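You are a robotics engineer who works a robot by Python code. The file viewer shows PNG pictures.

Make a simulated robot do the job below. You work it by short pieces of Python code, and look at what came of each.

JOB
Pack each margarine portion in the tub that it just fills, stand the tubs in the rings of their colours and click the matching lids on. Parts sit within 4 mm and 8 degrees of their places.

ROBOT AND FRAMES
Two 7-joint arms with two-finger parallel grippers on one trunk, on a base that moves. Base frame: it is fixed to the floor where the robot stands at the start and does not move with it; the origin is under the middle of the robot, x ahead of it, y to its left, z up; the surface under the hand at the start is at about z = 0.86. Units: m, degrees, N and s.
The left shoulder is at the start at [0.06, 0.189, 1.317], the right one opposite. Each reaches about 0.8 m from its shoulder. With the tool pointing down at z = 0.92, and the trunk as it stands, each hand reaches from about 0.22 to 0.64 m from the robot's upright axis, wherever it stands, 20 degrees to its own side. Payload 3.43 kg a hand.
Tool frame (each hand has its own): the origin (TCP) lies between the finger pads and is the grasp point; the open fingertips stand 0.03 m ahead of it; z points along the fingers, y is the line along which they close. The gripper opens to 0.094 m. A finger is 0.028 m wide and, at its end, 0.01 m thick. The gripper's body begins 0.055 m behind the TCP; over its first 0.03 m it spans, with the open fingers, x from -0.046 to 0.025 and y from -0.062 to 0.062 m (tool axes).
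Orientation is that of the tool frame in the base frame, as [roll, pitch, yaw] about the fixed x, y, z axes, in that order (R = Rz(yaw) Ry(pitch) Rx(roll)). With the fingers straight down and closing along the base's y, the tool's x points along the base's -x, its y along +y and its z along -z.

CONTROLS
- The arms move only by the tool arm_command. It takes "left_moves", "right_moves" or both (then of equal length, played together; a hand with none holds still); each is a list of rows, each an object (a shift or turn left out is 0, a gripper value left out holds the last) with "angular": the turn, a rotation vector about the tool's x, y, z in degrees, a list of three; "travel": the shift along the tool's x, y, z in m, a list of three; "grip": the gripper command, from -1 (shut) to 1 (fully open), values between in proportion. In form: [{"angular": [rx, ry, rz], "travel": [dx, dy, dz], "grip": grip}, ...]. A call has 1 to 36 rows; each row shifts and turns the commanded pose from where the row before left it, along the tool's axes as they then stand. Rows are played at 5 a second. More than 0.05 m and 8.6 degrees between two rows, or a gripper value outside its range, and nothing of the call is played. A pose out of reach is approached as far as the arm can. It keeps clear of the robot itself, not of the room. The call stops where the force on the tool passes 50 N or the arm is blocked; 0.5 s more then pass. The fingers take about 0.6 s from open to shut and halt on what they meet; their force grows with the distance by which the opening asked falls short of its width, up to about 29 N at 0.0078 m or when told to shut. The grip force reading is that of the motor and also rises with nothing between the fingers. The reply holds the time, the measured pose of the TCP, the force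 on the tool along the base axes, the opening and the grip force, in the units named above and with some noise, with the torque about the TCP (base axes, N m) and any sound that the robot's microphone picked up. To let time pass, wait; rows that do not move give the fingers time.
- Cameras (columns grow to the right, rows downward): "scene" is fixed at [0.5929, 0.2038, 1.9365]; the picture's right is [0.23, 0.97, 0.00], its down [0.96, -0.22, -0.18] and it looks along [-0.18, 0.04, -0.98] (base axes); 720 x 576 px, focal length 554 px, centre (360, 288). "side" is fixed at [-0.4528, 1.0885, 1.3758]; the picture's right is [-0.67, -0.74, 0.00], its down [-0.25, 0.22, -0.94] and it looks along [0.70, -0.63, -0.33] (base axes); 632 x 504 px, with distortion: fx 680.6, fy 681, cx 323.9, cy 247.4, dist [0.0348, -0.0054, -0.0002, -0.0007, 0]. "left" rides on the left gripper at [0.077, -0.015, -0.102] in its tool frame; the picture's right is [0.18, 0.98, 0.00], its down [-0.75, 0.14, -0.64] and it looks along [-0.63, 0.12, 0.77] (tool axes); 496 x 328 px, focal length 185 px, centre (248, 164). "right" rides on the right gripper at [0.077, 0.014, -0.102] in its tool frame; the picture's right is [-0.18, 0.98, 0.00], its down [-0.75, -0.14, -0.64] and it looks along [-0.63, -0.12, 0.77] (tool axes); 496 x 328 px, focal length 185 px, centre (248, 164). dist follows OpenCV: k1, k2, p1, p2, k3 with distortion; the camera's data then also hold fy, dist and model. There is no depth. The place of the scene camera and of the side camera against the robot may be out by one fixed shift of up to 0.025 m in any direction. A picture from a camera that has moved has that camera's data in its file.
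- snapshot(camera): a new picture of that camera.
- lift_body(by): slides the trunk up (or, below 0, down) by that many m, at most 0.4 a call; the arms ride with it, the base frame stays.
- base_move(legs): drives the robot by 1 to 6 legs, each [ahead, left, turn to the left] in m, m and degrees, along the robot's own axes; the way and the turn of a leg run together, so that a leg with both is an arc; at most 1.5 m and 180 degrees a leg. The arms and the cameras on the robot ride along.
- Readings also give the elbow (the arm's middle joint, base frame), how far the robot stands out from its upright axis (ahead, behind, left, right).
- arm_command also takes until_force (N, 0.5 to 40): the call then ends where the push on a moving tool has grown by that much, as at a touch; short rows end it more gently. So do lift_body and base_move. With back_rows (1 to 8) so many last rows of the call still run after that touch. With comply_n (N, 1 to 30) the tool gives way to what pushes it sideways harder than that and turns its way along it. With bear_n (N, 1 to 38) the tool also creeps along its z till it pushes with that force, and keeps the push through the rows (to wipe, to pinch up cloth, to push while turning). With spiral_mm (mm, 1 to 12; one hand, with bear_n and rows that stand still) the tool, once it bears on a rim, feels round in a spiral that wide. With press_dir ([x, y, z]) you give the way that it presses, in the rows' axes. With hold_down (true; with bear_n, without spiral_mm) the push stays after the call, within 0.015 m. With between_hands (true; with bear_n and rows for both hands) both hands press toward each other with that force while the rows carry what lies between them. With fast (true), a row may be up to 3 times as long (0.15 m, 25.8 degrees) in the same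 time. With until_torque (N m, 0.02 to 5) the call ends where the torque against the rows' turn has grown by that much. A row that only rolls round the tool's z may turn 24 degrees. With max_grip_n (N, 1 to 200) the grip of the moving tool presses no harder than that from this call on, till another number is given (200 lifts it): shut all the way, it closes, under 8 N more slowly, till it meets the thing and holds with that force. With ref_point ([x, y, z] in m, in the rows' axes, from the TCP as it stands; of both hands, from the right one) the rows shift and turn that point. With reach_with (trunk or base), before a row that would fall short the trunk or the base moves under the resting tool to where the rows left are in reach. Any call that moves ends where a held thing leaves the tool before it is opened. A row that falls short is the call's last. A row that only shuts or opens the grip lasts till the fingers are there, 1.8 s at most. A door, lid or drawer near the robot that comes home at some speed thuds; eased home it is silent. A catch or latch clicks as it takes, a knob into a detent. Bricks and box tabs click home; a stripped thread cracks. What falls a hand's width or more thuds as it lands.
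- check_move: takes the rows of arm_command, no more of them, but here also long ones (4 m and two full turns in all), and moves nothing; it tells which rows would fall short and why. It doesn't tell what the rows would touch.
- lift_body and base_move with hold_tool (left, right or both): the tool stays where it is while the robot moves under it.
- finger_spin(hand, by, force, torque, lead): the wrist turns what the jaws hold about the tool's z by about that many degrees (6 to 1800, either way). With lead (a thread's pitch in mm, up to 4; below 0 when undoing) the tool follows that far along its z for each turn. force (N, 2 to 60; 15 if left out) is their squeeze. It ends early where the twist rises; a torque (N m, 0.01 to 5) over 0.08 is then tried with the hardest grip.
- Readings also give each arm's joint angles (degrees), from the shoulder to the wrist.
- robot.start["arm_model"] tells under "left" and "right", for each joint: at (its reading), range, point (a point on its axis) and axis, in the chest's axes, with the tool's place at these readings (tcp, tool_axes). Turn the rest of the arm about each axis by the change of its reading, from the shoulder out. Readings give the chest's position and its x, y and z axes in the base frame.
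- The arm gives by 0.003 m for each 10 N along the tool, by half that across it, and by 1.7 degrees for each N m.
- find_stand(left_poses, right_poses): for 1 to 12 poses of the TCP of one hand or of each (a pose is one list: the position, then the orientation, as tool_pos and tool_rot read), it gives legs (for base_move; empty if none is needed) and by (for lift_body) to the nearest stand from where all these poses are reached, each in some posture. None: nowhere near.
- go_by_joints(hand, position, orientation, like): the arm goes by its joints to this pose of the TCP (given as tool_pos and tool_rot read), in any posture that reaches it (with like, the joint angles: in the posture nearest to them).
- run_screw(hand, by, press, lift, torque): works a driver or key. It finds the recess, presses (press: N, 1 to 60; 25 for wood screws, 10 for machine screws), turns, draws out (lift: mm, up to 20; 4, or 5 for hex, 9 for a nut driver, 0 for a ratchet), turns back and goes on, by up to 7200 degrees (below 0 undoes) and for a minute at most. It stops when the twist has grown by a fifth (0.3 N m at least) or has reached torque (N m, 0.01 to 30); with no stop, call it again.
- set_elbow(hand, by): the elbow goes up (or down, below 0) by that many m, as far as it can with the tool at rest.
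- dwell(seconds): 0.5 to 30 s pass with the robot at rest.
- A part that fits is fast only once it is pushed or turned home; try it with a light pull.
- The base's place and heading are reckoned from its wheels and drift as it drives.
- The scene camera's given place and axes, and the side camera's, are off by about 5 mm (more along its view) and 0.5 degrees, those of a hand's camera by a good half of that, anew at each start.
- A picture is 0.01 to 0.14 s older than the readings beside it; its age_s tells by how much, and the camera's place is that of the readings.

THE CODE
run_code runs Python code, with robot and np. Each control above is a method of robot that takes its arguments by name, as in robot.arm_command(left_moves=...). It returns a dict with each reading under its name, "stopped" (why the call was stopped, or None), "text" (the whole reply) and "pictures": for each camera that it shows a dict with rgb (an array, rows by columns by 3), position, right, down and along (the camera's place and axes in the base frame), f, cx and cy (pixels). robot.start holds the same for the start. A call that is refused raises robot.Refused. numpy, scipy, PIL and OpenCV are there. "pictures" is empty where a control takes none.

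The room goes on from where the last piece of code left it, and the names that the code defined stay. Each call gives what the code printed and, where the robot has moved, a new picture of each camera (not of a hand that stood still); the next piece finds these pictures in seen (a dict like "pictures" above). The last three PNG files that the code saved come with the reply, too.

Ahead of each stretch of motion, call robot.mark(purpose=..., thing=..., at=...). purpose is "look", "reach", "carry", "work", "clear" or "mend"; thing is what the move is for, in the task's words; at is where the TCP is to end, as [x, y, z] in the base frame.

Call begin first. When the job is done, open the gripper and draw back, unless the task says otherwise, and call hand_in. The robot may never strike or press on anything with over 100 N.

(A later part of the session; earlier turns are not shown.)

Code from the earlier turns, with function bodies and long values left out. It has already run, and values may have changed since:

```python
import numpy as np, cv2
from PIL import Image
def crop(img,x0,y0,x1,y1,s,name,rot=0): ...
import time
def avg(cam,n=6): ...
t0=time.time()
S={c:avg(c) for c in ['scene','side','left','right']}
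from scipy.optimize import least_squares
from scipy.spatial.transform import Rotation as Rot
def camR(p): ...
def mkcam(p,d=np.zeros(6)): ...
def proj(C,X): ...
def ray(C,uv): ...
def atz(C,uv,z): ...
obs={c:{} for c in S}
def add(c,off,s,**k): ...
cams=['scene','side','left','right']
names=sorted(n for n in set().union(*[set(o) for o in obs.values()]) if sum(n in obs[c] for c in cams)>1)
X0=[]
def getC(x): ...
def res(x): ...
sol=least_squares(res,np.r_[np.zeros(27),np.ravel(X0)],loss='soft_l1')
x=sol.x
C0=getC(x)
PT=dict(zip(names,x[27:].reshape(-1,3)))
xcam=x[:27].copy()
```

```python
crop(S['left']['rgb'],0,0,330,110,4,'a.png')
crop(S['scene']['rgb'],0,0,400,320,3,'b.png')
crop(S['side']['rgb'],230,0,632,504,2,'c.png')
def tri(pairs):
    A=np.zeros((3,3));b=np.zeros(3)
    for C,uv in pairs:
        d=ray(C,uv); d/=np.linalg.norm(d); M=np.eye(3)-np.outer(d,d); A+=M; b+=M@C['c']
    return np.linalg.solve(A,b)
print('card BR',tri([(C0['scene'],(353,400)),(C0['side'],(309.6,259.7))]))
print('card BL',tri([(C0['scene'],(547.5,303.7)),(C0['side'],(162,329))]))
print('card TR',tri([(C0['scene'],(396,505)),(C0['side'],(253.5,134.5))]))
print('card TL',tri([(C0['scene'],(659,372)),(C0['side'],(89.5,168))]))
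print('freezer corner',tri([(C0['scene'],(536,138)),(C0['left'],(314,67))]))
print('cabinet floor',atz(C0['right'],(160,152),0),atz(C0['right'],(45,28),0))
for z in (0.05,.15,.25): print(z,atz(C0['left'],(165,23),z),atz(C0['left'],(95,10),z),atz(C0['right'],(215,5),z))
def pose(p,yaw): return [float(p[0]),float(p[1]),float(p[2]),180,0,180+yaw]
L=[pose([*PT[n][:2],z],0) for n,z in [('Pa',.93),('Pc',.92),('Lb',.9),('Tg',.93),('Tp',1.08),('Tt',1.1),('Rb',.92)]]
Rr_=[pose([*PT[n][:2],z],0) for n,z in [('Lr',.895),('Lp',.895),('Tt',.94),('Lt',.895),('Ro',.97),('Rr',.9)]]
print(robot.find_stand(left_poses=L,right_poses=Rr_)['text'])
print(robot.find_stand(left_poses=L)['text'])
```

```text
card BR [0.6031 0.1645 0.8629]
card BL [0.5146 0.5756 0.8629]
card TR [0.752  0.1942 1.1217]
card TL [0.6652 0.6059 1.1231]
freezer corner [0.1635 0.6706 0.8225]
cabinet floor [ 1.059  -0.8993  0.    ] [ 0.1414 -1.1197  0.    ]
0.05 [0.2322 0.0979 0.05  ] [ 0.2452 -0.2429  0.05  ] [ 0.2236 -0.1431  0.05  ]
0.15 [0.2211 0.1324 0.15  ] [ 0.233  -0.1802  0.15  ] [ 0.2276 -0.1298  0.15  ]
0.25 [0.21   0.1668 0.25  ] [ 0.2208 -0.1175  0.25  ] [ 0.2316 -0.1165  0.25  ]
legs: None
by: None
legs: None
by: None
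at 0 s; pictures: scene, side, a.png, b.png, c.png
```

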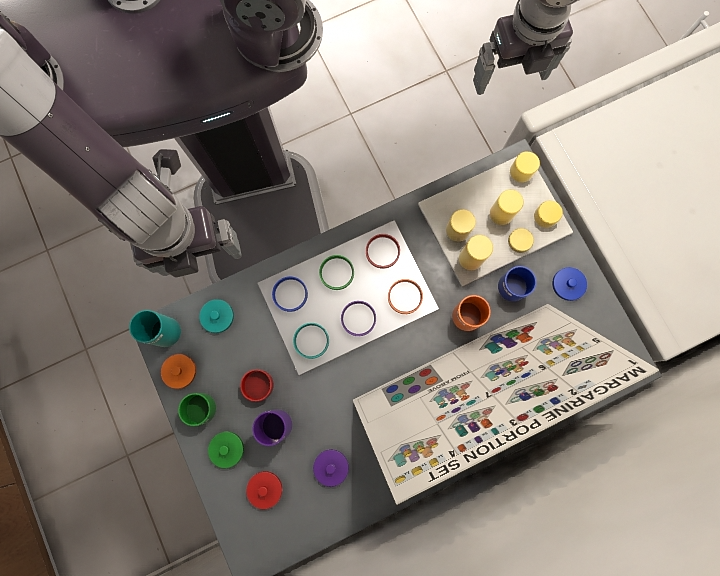

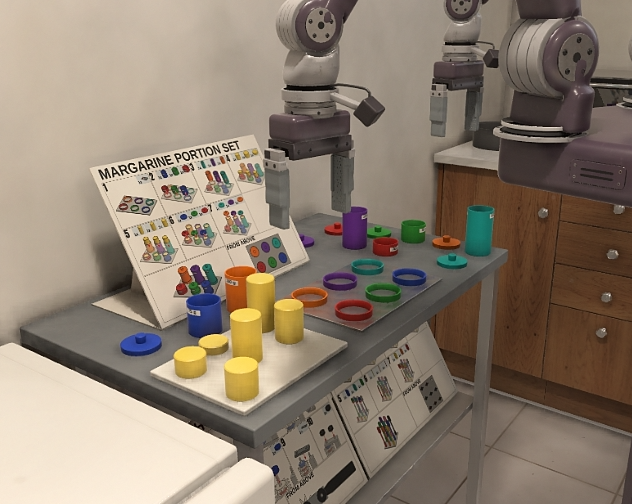

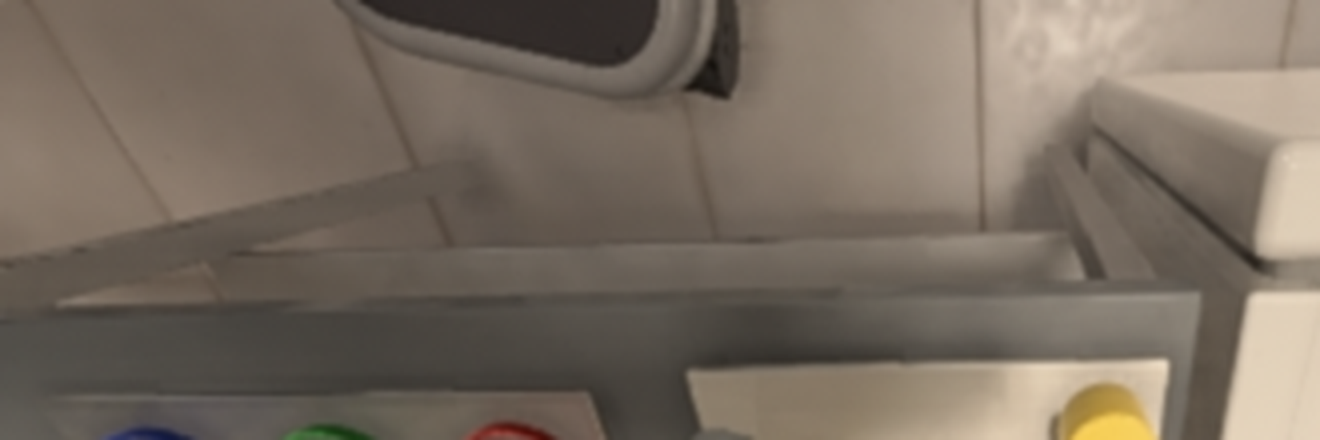

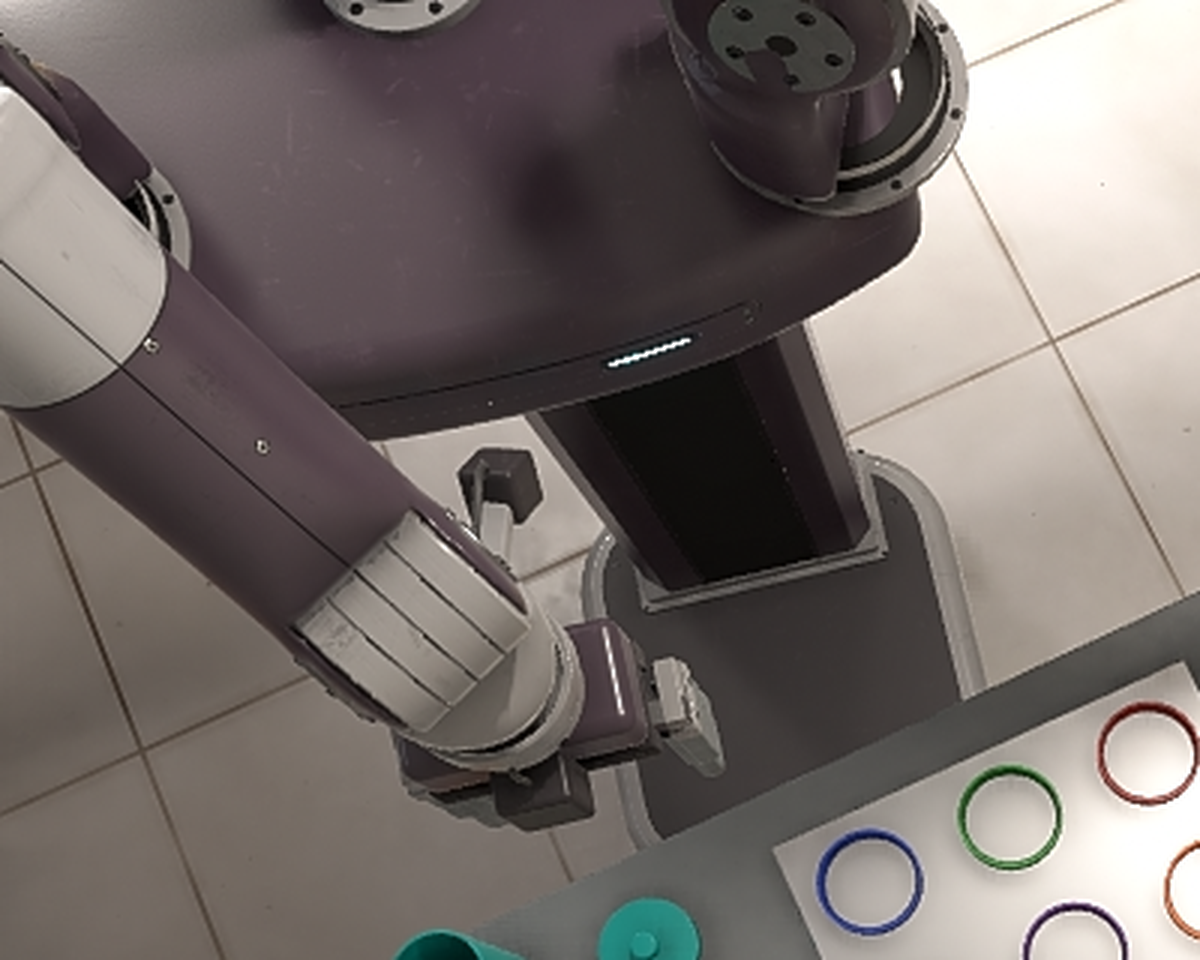

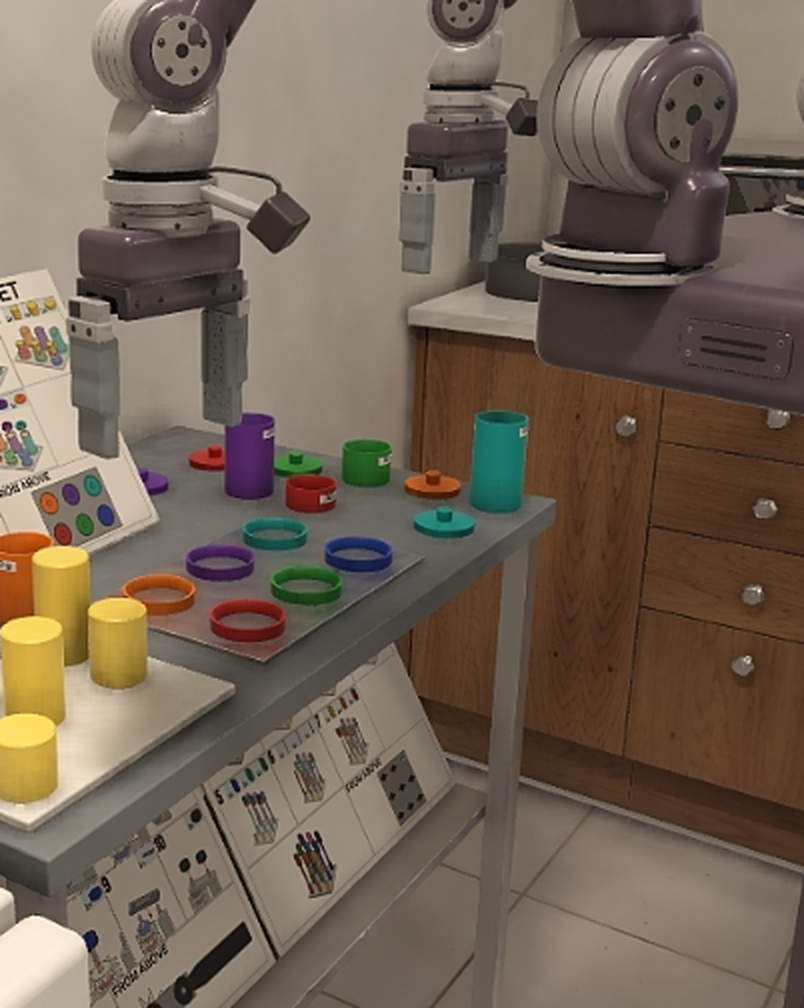

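```python
for uv in [(115,137),(160,131),(216,118),(255,103),(290,87),(306,70)]:
    print(uv,atz(C0['scene'],uv,1.19))
print([atz(C0['scene'],uv,1.13) for uv in [(125,146),(180,137),(260,112),(306,82)]])
STATE={k:v for k,v in robot.start.items() if k not in('pictures',)}
def Rdown(yaw): return Rot.from_euler('xyz',[180,0,180+yaw],degrees=True)
def cur(h): return np.array(STATE[h+'_tool_pos']),Rot.from_euler('xyz',STATE[h+'_tool_rot'],degrees=True)
def rows_from(p,R,poses):
    rows=[]
    for q in poses:
        d=dict(travel=R.inv().apply(np.array(q[0])-p).tolist(),angular=np.degrees((R.inv()*q[1]).as_rotvec()).tolist())
        if len(q)>2 and q[2] is not None: d['grip']=float(q[2])
        rows.append(d); p=np.array(q[0]); R=q[1]
    return rows
def chk(h,pts):
    p,R=cur(h)
    r=robot.check_move(**{h+'_moves':rows_from(p,R,[(q[:3],Rdown(q[3])) for q in pts])})
    return r['text']
for b in [(0.10,0.02),(0.14,0.04)]:
    for h,n,z,yaw in [('right','Lr',.898,0),('right','Tt',.96,0),('right','Tt',1.05,0),('right','Lt',.898,0),('right','Rb',.92,0),('right','Rg',.90,45),('right','Rg',1.0,45),('right','Rr',.9,45),('left','Lp',.898,0),('left','Lb',.898,0),('left','Pe',1.08,45)]:
        t=[PT[n][0]-b[0],PT[n][1]-b[1],z,yaw]
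        print(b,h,n,np.round(t,3),chk(h,[[.4,0 if h=='right' else .45,1.0,0],t]))
```

```text
(115, 137) [ 0.1587 -0.0728  1.19  ]
(160, 131) [ 0.1651 -0.0083  1.19  ]
(216, 118) [0.1646 0.0738 1.19  ]
(255, 103) [0.1552 0.1332 1.19  ]
(290, 87) [0.1428 0.1879 1.19  ]
(306, 70) [0.1219 0.2165 1.19  ]
[array([ 0.1423, -0.0813,  1.13  ]), array([0.148 , 0.0041, 1.13  ]), array([0.1369, 0.1332, 1.13  ]), array([0.1043, 0.2142, 1.13  ])]
(0.1, 0.02) right Lr [ 0.622 -0.052  0.898  0.   ] right hand would fall short: row 2 (row 2: joint 6 at its end (1 is at the shoulder); short by 0.028 m and 0.0 degrees; no clear posture reaches the last pose from here; it does with the base 0.1 m ahead and 0.0 to the left; it does with the tool turned by [21.0, -21.0, 0.0] degrees about the base axes; with reach_with the robot looks for a place from which the rows are in reach)
(0.1, 0.02) right Tt [ 0.291 -0.179  0.96   0.   ] every row is in reach
(0.1, 0.02) right Tt [ 0.291 -0.179  1.05   0.   ] every row is in reach
(0.1, 0.02) right Lt [ 0.285 -0.075  0.898  0.   ] every row is in reach
(0.1, 0.02) right Rb [0.278 0.074 0.92  0.   ] every row is in reach
(0.1, 0.02) right Rg [ 0.258  0.172  0.9   45.   ] every row is in reach
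(0.1, 0.02) right Rg [ 0.258  0.172  1.    45.   ] every row is in reach
(0.1, 0.02) right Rr [ 0.238  0.269  0.9   45.   ] every row is in reach
(0.1, 0.02) left Lp [0.613 0.075 0.898 0.   ] left hand would fall short: row 2 (row 2: joint 6 at its end (1 is at the shoulder); short by 0.019 m and 0.0 degrees; no clear posture reaches the last pose from here; it does with the base 0.1 m ahead and 0.0 to the left; it does with the tool turned by [0.0, -30.0, 0.0] degrees about the base axes; with reach_with the robot looks for a place from which the rows are in reach)
(0.1, 0.02) left Lb [0.387 0.609 0.898 0.   ] every row is in reach
(0.1, 0.02) left Pe [ 0.231  0.425  1.08  45.   ] every row is in reach
(0.14, 0.04) right Lr [ 0.582 -0.072  0.898  0.   ] every row is in reach
(0.14, 0.04) right Tt [ 0.251 -0.199  0.96   0.   ] every row is in reach
(0.14, 0.04) right Tt [ 0.251 -0.199  1.05   0.   ] right hand would fall short: row 2 (row 2: the arm would meet the robot's body; short by 0.025 m and 0.0 degrees; the last pose is in reach with the trunk moved by 0.05 m; with reach_with the robot looks for a place from which the rows are in reach)
(0.14, 0.04) right Lt [ 0.245 -0.095  0.898  0.   ] every row is in reach
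(0.14, 0.04) right Rb [0.238 0.054 0.92  0.   ] every row is in reach
(0.14, 0.04) right Rg [ 0.218  0.152  0.9   45.   ] every row is in reach
(0.14, 0.04) right Rg [ 0.218  0.152  1.    45.   ] right hand would fall short: row 2 (row 2: the arm would meet the robot's body; short by 0.029 m and 5.0 degrees; the last pose is in reach with the trunk moved by 0.05 m; with reach_with the robot looks for a place from which the rows are in reach)
(0.14, 0.04) right Rr [ 0.198  0.249  0.9   45.   ] right hand would fall short: row 2 (row 2: the arm would meet the robot's body; short by 0.023 m and 3.0 degrees; no clear posture reaches the last pose from here; it does with the base 0.0 m ahead and 0.1 to the left; it does with the tool turned by [-11.0, 11.0, 0.0] degrees about the base axes; with reach_with the robot looks for a place from which the rows are in reach)
(0.14, 0.04) left Lp [0.573 0.055 0.898 0.   ] left hand would fall short: row 2 (row 2: the arm would meet the other arm; short by 0.016 m and 0.0 degrees; the last pose is in reach with the trunk moved by -0.1 m; with reach_with the robot looks for a place from which the rows are in reach)
(0.14, 0.04) left Lb [0.347 0.589 0.898 0.   ] every row is in reach
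(0.14, 0.04) left Pe [ 0.191  0.405  1.08  45.   ] every row is in reach
at 0 s; pictures: scene, side
```

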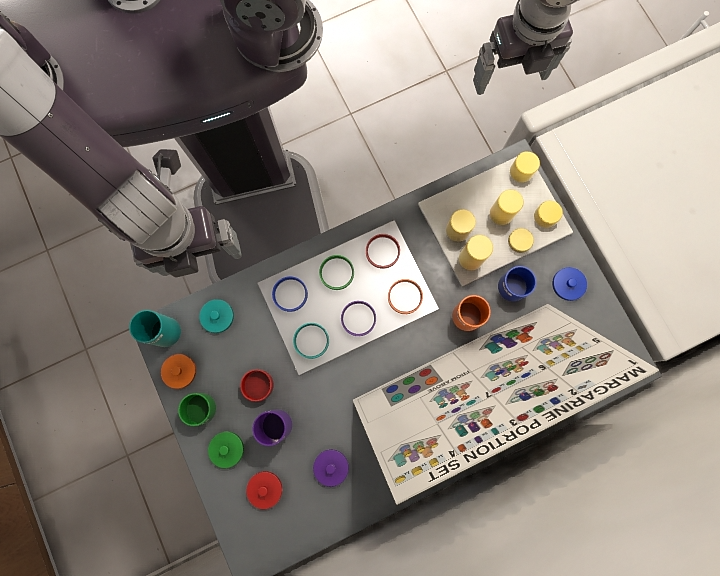

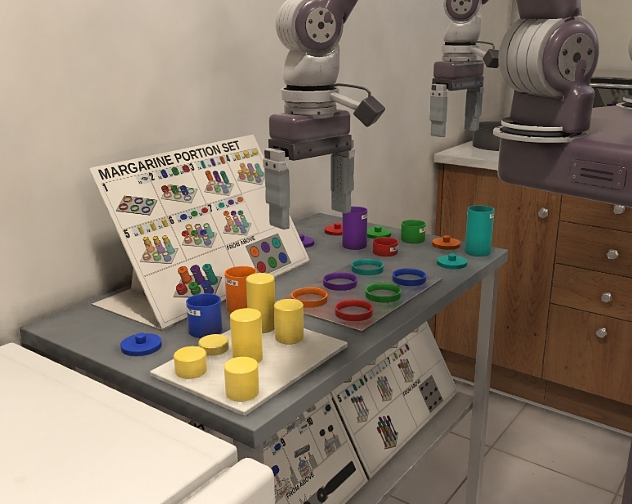

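```python
from scipy.ndimage import map_coordinates
from scipy.sparse import lil_matrix
IDX=dict(r=0,g=1,b=2,o=3,p=4,t=5)
PN=dict(Pd='Pr',Pc='Pg',Pa='Pb',Pe='Po',Pb='Pp',Pf='Pt')
# parameters: name -> value, prior mean, prior sigma
V={};PR={}
def par(n,v,s,m=None):
    V[n]=np.atleast_1d(np.array(v,float)).copy(); PR[n]=(np.atleast_1d(np.array(v if m is None else m,float)).copy(),np.ones(len(V[n]))*s)
for i,c in enumerate(cams):
    s=1 if i<2 else .55
    par('c_'+c,xcam[6*i:6*i+6],np.r_[.004,.004,.007,[np.radians(.4)]*3]*s,np.zeros(6))
    par('bias_'+c,0,.15)
par('shift',xcam[24:27],.012,np.zeros(3)); par('pp',[0,0],.4)
for n,v,s in [('zt',.86,.005),('board',.006,.003),('plate',.003,.002),('rT',.028,.003),('rP',.0225,.003),('rL',.032,.003),('rRo',.034,.003),('rRi',.030,.003),('hR',.012,.003),('hT',.025,.003),('hP',.015,.003),('dh',.015,.002),('tL',.007,.003)]: par(n,v,s)
OBJ={}   # name -> current placement
def place(n,xy,on,s=.01):
    k=f'{n}#{len(V)}'; par(k,xy,s); OBJ[n]=dict(key=k,on=on)
for n in PT:
    if n[0] in 'TL': place(n,PT[n][:2],'table')
    if n[0]=='R': place(n,PT[n][:2],'plate')
    if n[0]=='P': place(PN[n],PT[n][:2],'board')
def geom(n,pl,V):
    z0=V['zt'][0]+(0 if pl['on']=='table' else V[pl['on']][0]); i=IDX[n[1]]
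    r,h={'T':(V['rT'][0],V['hT'][0]+i*V['dh'][0]),'P':(V['rP'][0],V['hP'][0]+i*V['dh'][0]),'L':(V['rL'][0],V['tL'][0]),'R':(V['rRo'][0],V['hR'][0])}[n[0]]
    return V[pl['key']],z0,h,r
VIEWS=[]; STAND=[0]
def addview(cam,p,skip=()):
    v=dict(cam=cam,p=p,objs={n:dict(o) for n,o in OBJ.items() if n not in skip},id=len(VIEWS),stand=STAND[0],m=[],R0=camR(p))
    if cam in('left','right'): par(f'v{v["id"]}',np.zeros(6),np.r_[[.0003]*3,[np.radians(.06)]*3])
    VIEWS.append(v); return v
def vcam(v,V):
    p=v['p']; d=V['c_'+v['cam']]+V.get(f'v{v["id"]}',0); R=v['R0']
    C=dict(R=R@cv2.Rodrigues(d[3:])[0],c=np.array(p['position'])+R@d[:3],f=p['f'],fy=p.get('fy',p['f']),cx=p['cx']+V['pp'][0],cy=p['cy']+V['pp'][1],dist=p.get('dist'))
    if v['cam'] in('scene','side'): C['c']=C['c']+V['shift']
    elif v['stand']>0:
        o=V[f'odo{v["stand"]}']; Z=cv2.Rodrigues(np.array([0,0,o[2]]))[0]; C['R']=Z@C['R']; C['c']=Z@C['c']+np.r_[o[:2],0]
    return C
HUE=dict(r=(350,11),o=(12,33),y=(38,60),g=(85,135),t=(155,185),b=(212,248),p=(258,305))
def iscol(rgb,c):
    h=cv2.cvtColor((np.clip(rgb,0,255)/255).astype(np.float32).reshape(-1,1,3),cv2.COLOR_RGB2HSV).reshape(-1,3)
    a,b=HUE[c]; ok=((h[:,0]>=a)&(h[:,0]<=b)) if a<b else ((h[:,0]>=a)|(h[:,0]<=b))
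    return ok&(h[:,1]>.33)&(h[:,2]>.12)
def pts3(g,th,lv,r=None):
    xy,z0,h,r0=g; r=r0 if r is None else r
    return np.stack([xy[0]+r*np.cos(th),xy[1]+r*np.sin(th),z0+lv*h],-1)
def contour(C,g,inner=None,N=40):
    xy,z0,h,r=g; d=C['c'][:2]-xy; D=np.linalg.norm(d); a0=np.arctan2(d[1],d[0])
    th=a0+np.linspace(-np.pi,np.pi,N,endpoint=False)
    if inner:
        rr=inner
        # hole = the overlap of the top and bottom inner circles
        T=pts3(g,th,np.ones(N),rr); B=pts3(g,th,np.zeros(N),rr)
        def thru(X,z): return C['c']+(X-C['c'])*((z-C['c'][2])/(X[:,2]-C['c'][2]))[:,None]
        kt=np.linalg.norm(thru(T,z0)[:,:2]-xy,axis=1)<rr; kb=np.linalg.norm(thru(B,z0+h)[:,:2]-xy,axis=1)<rr
        lv=np.r_[np.ones(kt.sum()),np.zeros(kb.sum())]; th=np.r_[th[kt],th[kb]]; side=np.zeros(len(th),bool)
    else:
        rr=r; al=np.arccos(r/D) if D>r else -1
        lv=(np.abs(th-a0)>al).astype(float); side=np.zeros(N,bool)
        if al>0:
            Lp=np.linalg.norm(np.diff(proj(C,pts3(g,np.array([a0+al]*2),np.array([0,1.]))),axis=0)); k=int(min(Lp/3,10))
            if k>0:
                l=(np.arange(k)+.5)/k; th=np.r_[th,[a0+al]*k,[a0-al]*k]; lv=np.r_[lv,l,l]; side=np.r_[side,np.ones(2*k,bool)]
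    X=pts3(g,th,lv,rr); u=proj(C,X)
    t=np.where(side[:,None],proj(C,pts3(g,th,lv+.01,rr)),proj(C,pts3(g,th+.01,lv,rr)))-u
    nrm=np.stack([t[:,1],-t[:,0]],1); nrm/=np.linalg.norm(nrm,axis=1)[:,None]+1e-12
    o=proj(C,pts3(g,th,lv,rr+(-.001 if inner else .001)))-u; nrm*=np.sign((o*nrm).sum(1))[:,None]
    front=((X-C['c'])@C['R'][:,2])>.03
    return th[front],lv[front],u[front],nrm[front]
def findedge(img,u,nrm,col,W=2.5,ins=1.2):
    s=np.arange(-W-3,W+3.01,.25); Q=u[:,None,:]+s[None,:,None]*nrm[:,None,:]-.5
    H,Wd=img.shape[:2]; ok=(Q[...,0].min(1)>0)&(Q[...,0].max(1)<Wd-1)&(Q[...,1].min(1)>0)&(Q[...,1].max(1)<H-1)
    pr=np.stack([map_coordinates(img[...,k],[Q[...,1],Q[...,0]],order=1,mode='nearest') for k in range(3)],-1)
    ic=iscol(pr.reshape(-1,3),col).reshape(pr.shape[:2]); a=int(round(ins*4))
    gr=np.linalg.norm(np.roll(pr,-3,1)-np.roll(pr,3,1),axis=2)
    sc=gr*(np.roll(ic,a,1)&~np.roll(ic,-9,1))*(np.abs(s)<=W)
    j=sc.argmax(1); I=np.arange(len(u)); ok&=sc[I,j]>14
    off=np.zeros(len(u))
    for i in np.where(ok)[0]:
        w=gr[i,j[i]-5:j[i]+6]; 
        if abs(w.argmax()-5)>2: ok[i]=False; continue
        w=np.clip(w-.55*w.max(),0,None); off[i]=(w*s[j[i]-5:j[i]+6]).sum()/w.sum()
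    return ok,u+off[:,None]*nrm
def match(v,W=2.5):
    C=vcam(v,V); img=v['p'].get('rgbf',v['p']['rgb']).astype(float); v['m']=[]
    for n,pl in v['objs'].items():
        g=geom(n,pl,V); col='y' if n[0]=='P' else n[1]
        for inner in ([None,V['rRi'][0]] if n[0]=='R' else [None]):
            th,lv,u,nr=contour(C,g,inner)
            if len(th)<5: continue
            ok,e=findedge(img,u,nr,col,W,.75 if n[0]=='R' else 1.25)
            if ok.sum()>=6: v['m'].append(dict(n=n,pl=pl,inner=inner is not None,th=th[ok],lv=lv[ok],e=e[ok],nr=nr[ok]))
def vres(v,V):
    if not v['m']: return np.zeros(0)
    C=vcam(v,V)
    X=np.concatenate([pts3(geom(m['n'],m['pl'],V),m['th'],m['lv'],V['rRi'][0] if m['inner'] else None) for m in v['m']])
    e=np.concatenate([m['e'] for m in v['m']]); nr=np.concatenate([m['nr'] for m in v['m']])
    return ((proj(C,X)-e)*nr).sum(1)+V['bias_'+v['cam']][0]
SHAPE=['zt','board','plate','rT','rP','rL','rRo','rRi','hR','hT','hP','dh','tL','pp']
def solve(views=None,it=3,sig=.5):
    views=VIEWS if views is None else views
    keys=list(V); off=dict(zip(keys,np.cumsum([0]+[len(V[k]) for k in keys]))); N=sum(len(V[k]) for k in keys)
    for _ in range(it):
        Hs=np.diag(np.concatenate([1/PR[k][1]**2 for k in keys])); b=np.concatenate([(V[k]-PR[k][0])/PR[k][1]**2 for k in keys])
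        for v in views:
            r=vres(v,V)
            if len(r)==0: continue
            ks=[k for k in SHAPE+['c_'+v['cam'],'bias_'+v['cam'],'shift',f'v{v["id"]}',f'odo{v["stand"]}']+sorted({m['pl']['key'] for m in v['m']}) if k in V]
            J=[];ix=[]
            for k in ks:
                for i in range(len(V[k])):
                    V[k][i]+=1e-6; J.append((vres(v,V)-r)/1e-6); V[k][i]-=1e-6; ix.append(off[k]+i)
            J=np.array(J).T; w=1/(1+(r/.45)**2)/sig**2
            Hs[np.ix_(ix,ix)]+=J.T@(J*w[:,None]); b[ix]+=J.T@(w*r)
        d=-np.linalg.solve(Hs,b)
        for k in keys: V[k]+=d[off[k]:off[k]+len(V[k])]
    sd=np.sqrt(np.diag(np.linalg.inv(Hs))); global SD; SD={k:sd[off[k]:off[k]+len(V[k])] for k in keys}
def show(v,name,box=None,s=3,extra=()):
    img=v['p']['rgb']; x0,y0,x1,y1=box or (0,0,img.shape[1],img.shape[0]); C=vcam(v,V)
    im=cv2.resize(img[y0:y1,x0:x1],None,fx=s,fy=s,interpolation=cv2.INTER_CUBIC)
    def dots(U,c):
        for q in U:
            if np.all(np.abs(q)<3000): cv2.circle(im,(int((q[0]-x0)*s),int((q[1]-y0)*s)),1,c,-1)
    for n,pl in v['objs'].items(): dots(contour(C,geom(n,pl,V))[2],(255,255,255))
    for m in v['m']: dots(m['e'],(0,0,0))
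    for X in extra: dots(proj(C,X),(255,0,255))
    Image.fromarray(im).save(name)
for c in cams: addview(c,S[c])
for W in (2.5,2,1.5):
    for v in VIEWS: match(v,W)
    solve()
for k in V: print(k,V[k],SD[k])
print([ (len(vres(v,V)),np.median(np.abs(vres(v,V)))) for v in VIEWS])
show(VIEWS[1],'a.png',(100,190,520,420),4); show(VIEWS[3],'b.png',(135,0,496,210),4)
```

```text
c_scene [-0.0023 -0.001   0.0015 -0.0084 -0.006   0.0095] [0.0032 0.0034 0.004  0.0017 0.0013 0.0019]
bias_scene [0.094] [0.0522]
c_side [-0.0012 -0.0002  0.0001  0.0064 -0.0001  0.0046] [0.0031 0.0034 0.0046 0.0006 0.0019 0.0008]
bias_side [0.2209] [0.0513]
c_left [ 0.0004  0.0004  0.0001  0.0025  0.001  -0.0033] [0.0016 0.0015 0.0021 0.0016 0.0016 0.0017]
bias_left [-0.0939] [0.0461]
c_right [-0.0001 -0.0008 -0.0008  0.0003  0.0018 -0.0018] [0.0015 0.0015 0.0021 0.0017 0.0017 0.0018]
bias_right [-0.0845] [0.0516]
shift [-0.0066 -0.0103 -0.001 ] [0.0036 0.0034 0.0039]
pp [ 0.0672 -0.0806] [0.1924 0.2477]
zt [0.8607] [0.0022]
board [0.0104] [0.0002]
plate [0.0048] [0.0002]
rT [0.0277] [0.0001]
rP [0.0229] [0.0001]
rL [0.0318] [0.0002]
rRo [0.0334] [0.0001]
rRi [0.0303] [0.0001]
hR [0.0099] [0.0002]
hT [0.0256] [0.0003]
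hP [0.0134] [0.0002]
dh [0.0153] [0.0001]
tL [0.0081] [0.0003]
Lb#23 [0.4874 0.6292] [0.0017 0.0018]
Lg#24 [ 0.6362 -0.0871] [0.0019 0.0018]
Lo#25 [ 0.473  -0.1478] [0.0017 0.0019]
Lp#26 [0.7139 0.0961] [0.002  0.0016]
Lr#27 [ 0.7237 -0.0322] [0.002  0.0018]
Lt#28 [ 0.3857 -0.0559] [0.0016 0.0016]
Pb#29 [0.244  0.6016] [0.0016 0.0017]
Pp#30 [0.3199 0.5374] [0.0016 0.0016]
Pg#31 [0.3463 0.6215] [0.0016 0.0017]
Pr#32 [0.3839 0.5567] [0.0016 0.0016]
Po#33 [0.332  0.4441] [0.0015 0.0014]
Pt#34 [0.3944 0.4534] [0.0015 0.0014]
Rb#35 [0.3786 0.0933] [0.0015 0.0014]
Rg#36 [0.3584 0.1915] [0.0015 0.0013]
Ro#37 [0.4366 0.3093] [0.0015 0.0013]
Rp#38 [0.4565 0.2116] [0.0015 0.0013]
Rr#39 [0.3384 0.2895] [0.0015 0.0013]
Rt#40 [0.4766 0.1135] [0.0016 0.0014]
Tb#41 [0.4669 0.5197] [0.0016 0.0016]
Tg#42 [ 0.5519 -0.1189] [0.0018 0.0018]
To#43 [0.5018 0.4174] [0.0016 0.0014]
Tp#44 [0.6157 0.0147] [0.0018 0.0016]
Tr#45 [ 0.5355 -0.0047] [0.0017 0.0016]
Tt#46 [ 0.3923 -0.1576] [0.0017 0.0019]
v2 [ 0.      0.      0.      0.0002  0.0001 -0.0002] [0.0003 0.0003 0.0003 0.001  0.001  0.001 ]
v3 [-0.     -0.     -0.      0.      0.0001 -0.0001] [0.0003 0.0003 0.0003 0.001  0.001  0.001 ]
[(1145, np.float64(0.1618998471428124)), (1061, np.float64(0.14300550576528964)), (867, np.float64(0.16227832138767206)), (784, np.float64(0.17983271751498725))]
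at 0 s; pictures: a.png, b.png
```

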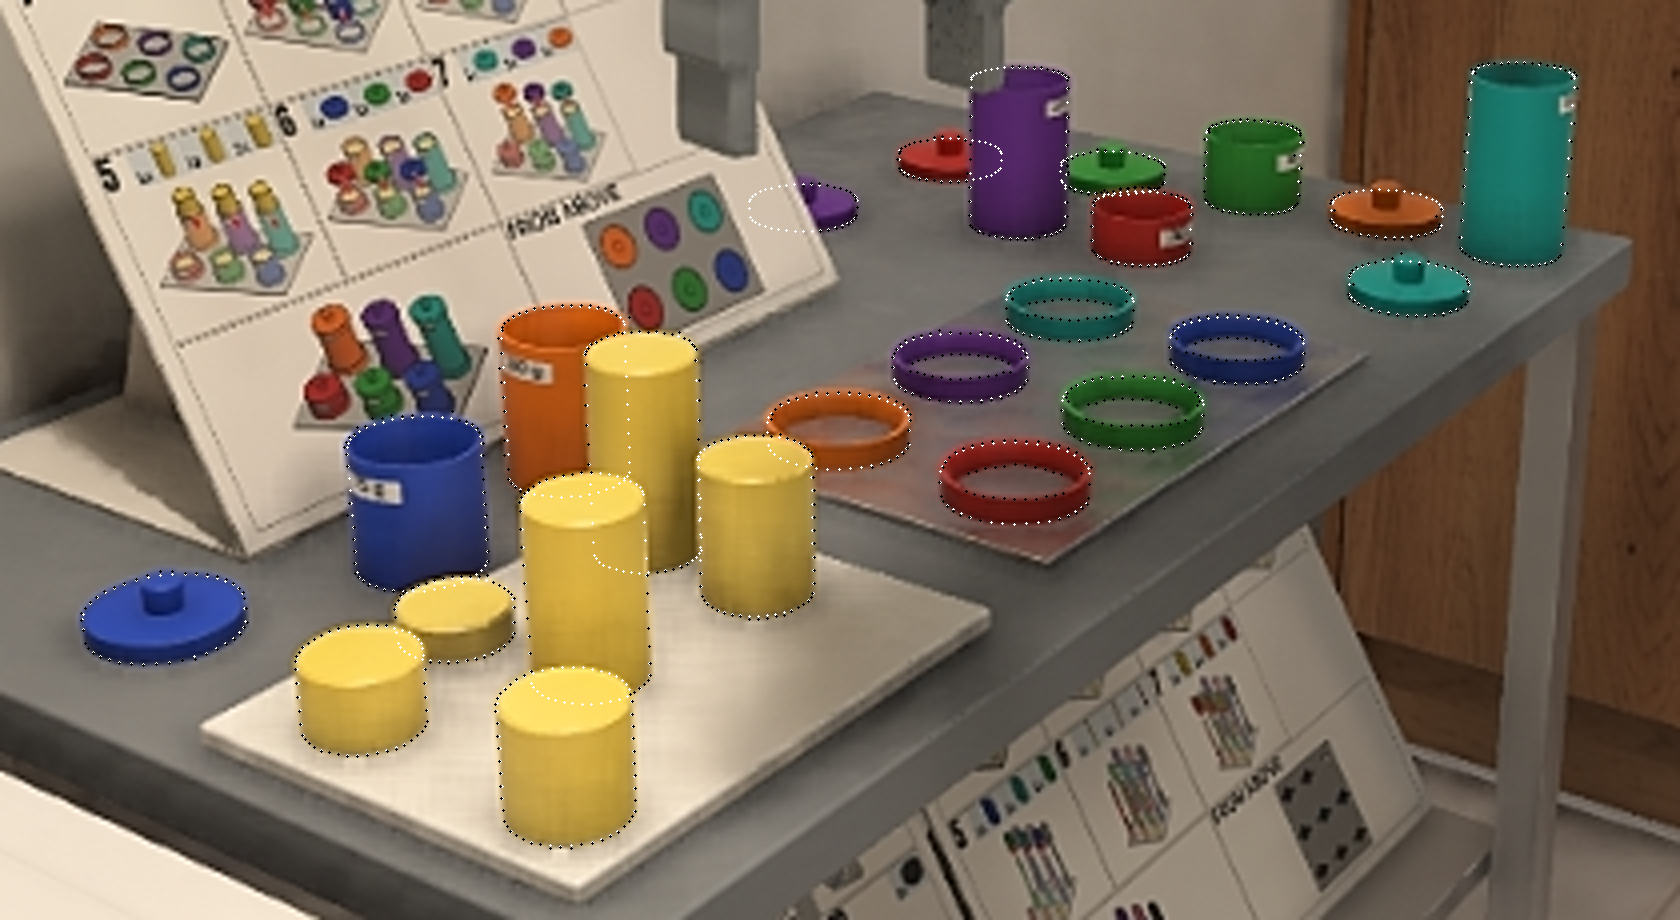

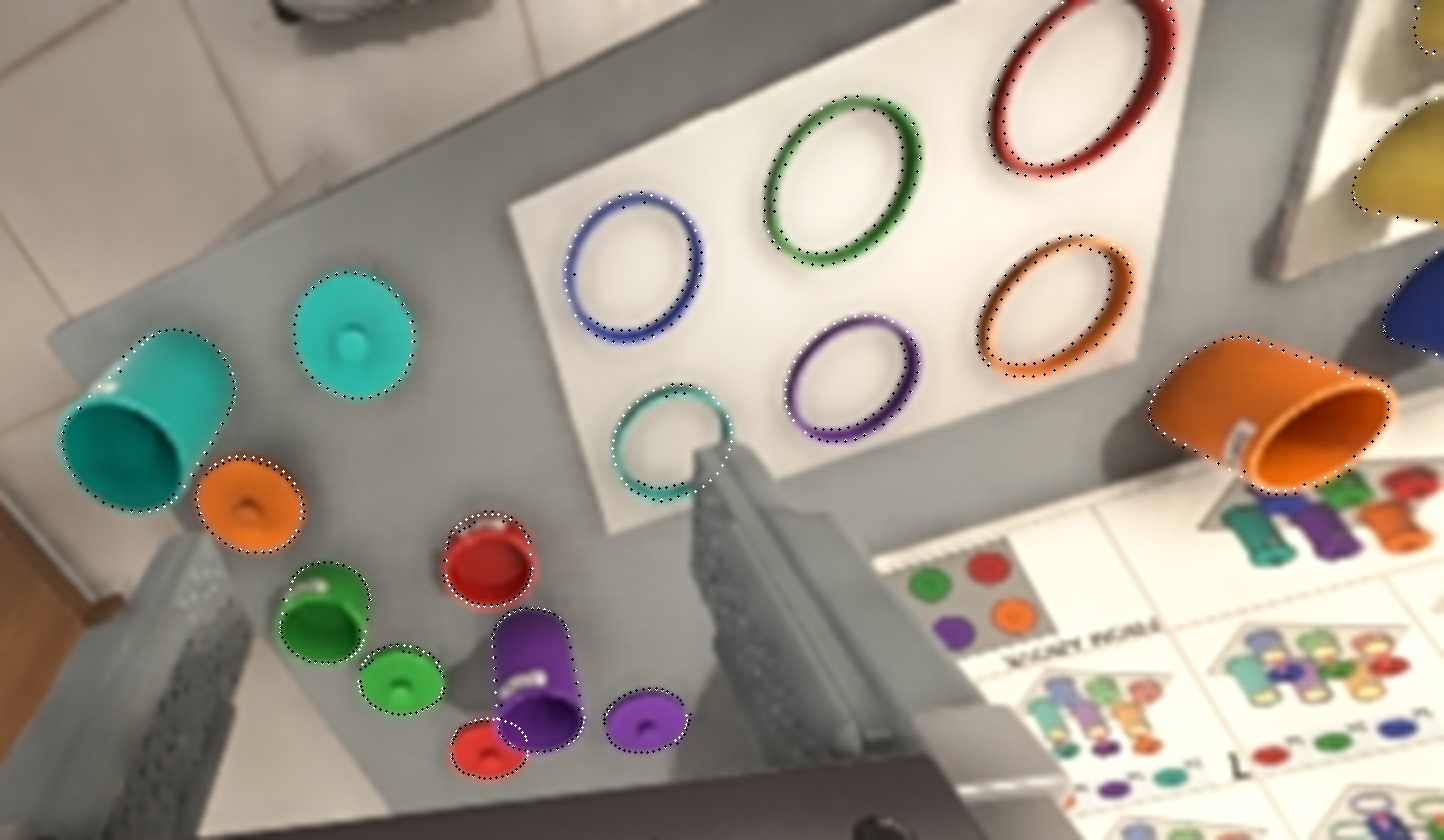

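```python
def upd(r):
    for k,v in r.items():
        if k!='pictures': STATE[k]=v
    return r
robot.mark(purpose='reach',thing='margarine portion for the blue tub',at=[0.244,0.602,0.937])
r=upd(robot.base_move(legs=[[0.085,0,0]]))
print(r['text'], r['pictures'].keys())
```

```text
t: 1.7
left_tool_pos: [0.2563, 0.5288, 1.1573]
left_tool_rot: [-179.9, -0.1, 180.0]
left_ft_force: [-0.2, 0.2, -1.5]
left_wrist_torque: [0.01, -0.01, 0.0]
left_width: 0.094
left_grasp_force: 0.1
left_joint angles: [71.6, 12.1, 32.8, 99.1, -0.1, 36.1, -71.6]
left_elbow: [0.1925, 0.35, 1.5609]
right_tool_pos: [0.4323, 0.0046, 1.1841]
right_tool_rot: [-180.0, 0.0, -180.0]
right_ft_force: [0.3, -1.2, -0.4]
right_wrist_torque: [0.01, -0.03, 0.0]
right_width: 0.0939
right_grasp_force: 0.0
right_joint angles: [-33.7, 16.6, 15.0, 111.8, 0.0, 36.6, 33.7]
right_elbow: [0.2751, -0.1011, 1.5884]
trunk travel left (down, up): [-0.889, 0.101]
robot x, y, heading: [0.0856, 0.002, 0.3]
stands out: [0.405, 0.233, 0.591, 0.278]
chest position: [0.0836, 0.0012, 1.3176]
chest axes: [[1.0, -0.0004, -0.0012], [0.0004, 1.0, -0.0015], [0.0012, 0.0015, 1.0]] dict_keys([])
at 2 s; pictures: scene, right, left, side
```

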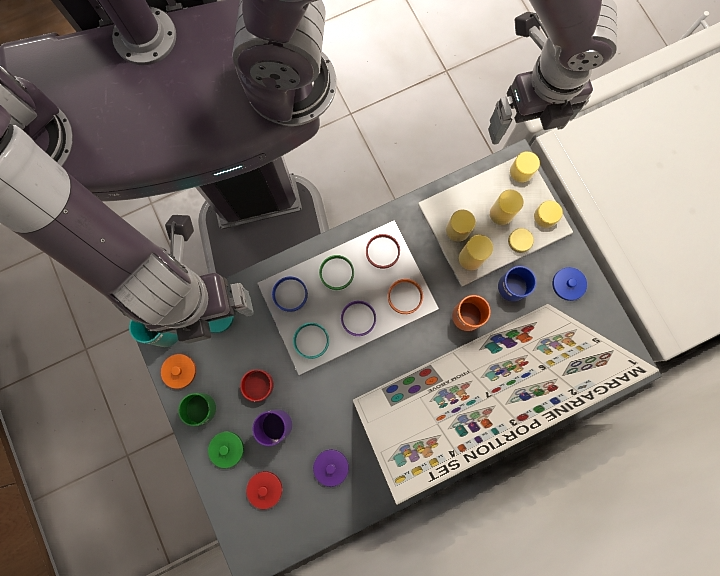

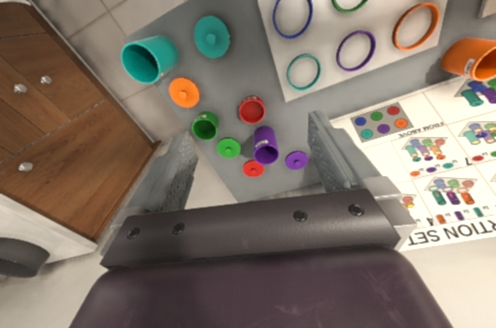

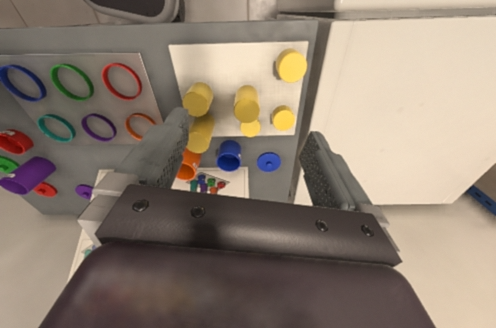

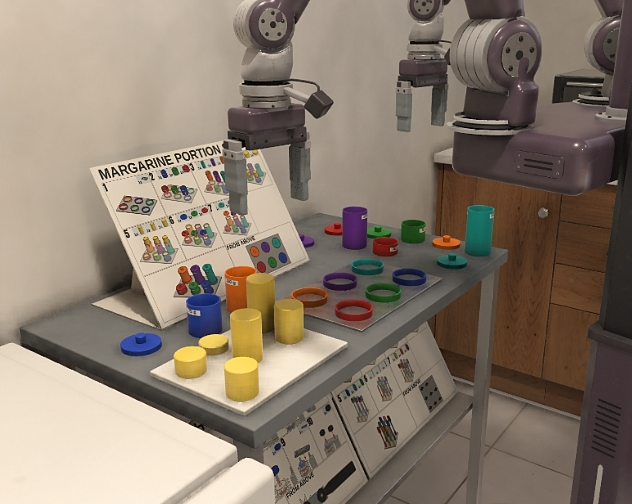

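```python
STAND[0]=1; par('odo1',[0,0,0],np.array([.0015,.0015,.003]))
def look(cam,skip=(),n=3,Ws=(3,1.5),fit=True):
    v=addview(cam,avg(cam,n),skip)
    if fit:
        for W in Ws: match(v,W); solve(it=2)
        r=vres(v,V); print(cam,'view',v['id'],'n',len(r),'med',np.round(np.median(np.abs(r)),3) if len(r) else None, V.get(f'v{v["id"]}'))
    return v
vl=look('left'); vr=look('right')
print(vl['p']['position'],vr['p']['position'],vl['p']['along'],vr['p']['along'])
def rep(*ns):
    for k in ['c_left','c_right','zt',f'odo{STAND[0]}']+[OBJ[n]['key'] if n in OBJ else n for n in ns]: print(k,V[k],SD[k])
rep('Pb','Tb')
crop(vl['p']['rgb'],70,90,420,260,4,'a.png'); crop(vr['p']['rgb'],320,70,496,210,6,'b.png')
sv=avg('side',4); crop(sv['rgb'],205,70,345,225,7,'c.png')
```

```text
left view 4 n 902 med 0.166 [-0.0001  0.0002 -0.      0.0004  0.0006 -0.0003]
right view 5 n 634 med 0.205 [ 0.0003 -0.0003  0.0002  0.0008  0.0009 -0.0007]
[0.1798 0.5152 1.2565] [0.3557 0.019  1.2862] [ 0.6307  0.116  -0.7674] [ 0.6289 -0.1216 -0.7679]
c_left [-0.0003  0.0009 -0.0001  0.0031  0.0013 -0.0027] [0.0016 0.0015 0.0021 0.0012 0.0015 0.0016]
c_right [ 0.0004 -0.0015 -0.0008  0.0001  0.0025 -0.0023] [0.0015 0.0015 0.0021 0.0014 0.0016 0.0016]
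zt [0.861] [0.0022]
odo1 [ 0.0041 -0.0004  0.0007] [0.0005 0.0005 0.0009]
Pb#29 [0.2441 0.6014] [0.0016 0.0017]
Tb#41 [0.4668 0.5197] [0.0016 0.0016]
at 2 s; pictures: a.png, b.png, c.png
```

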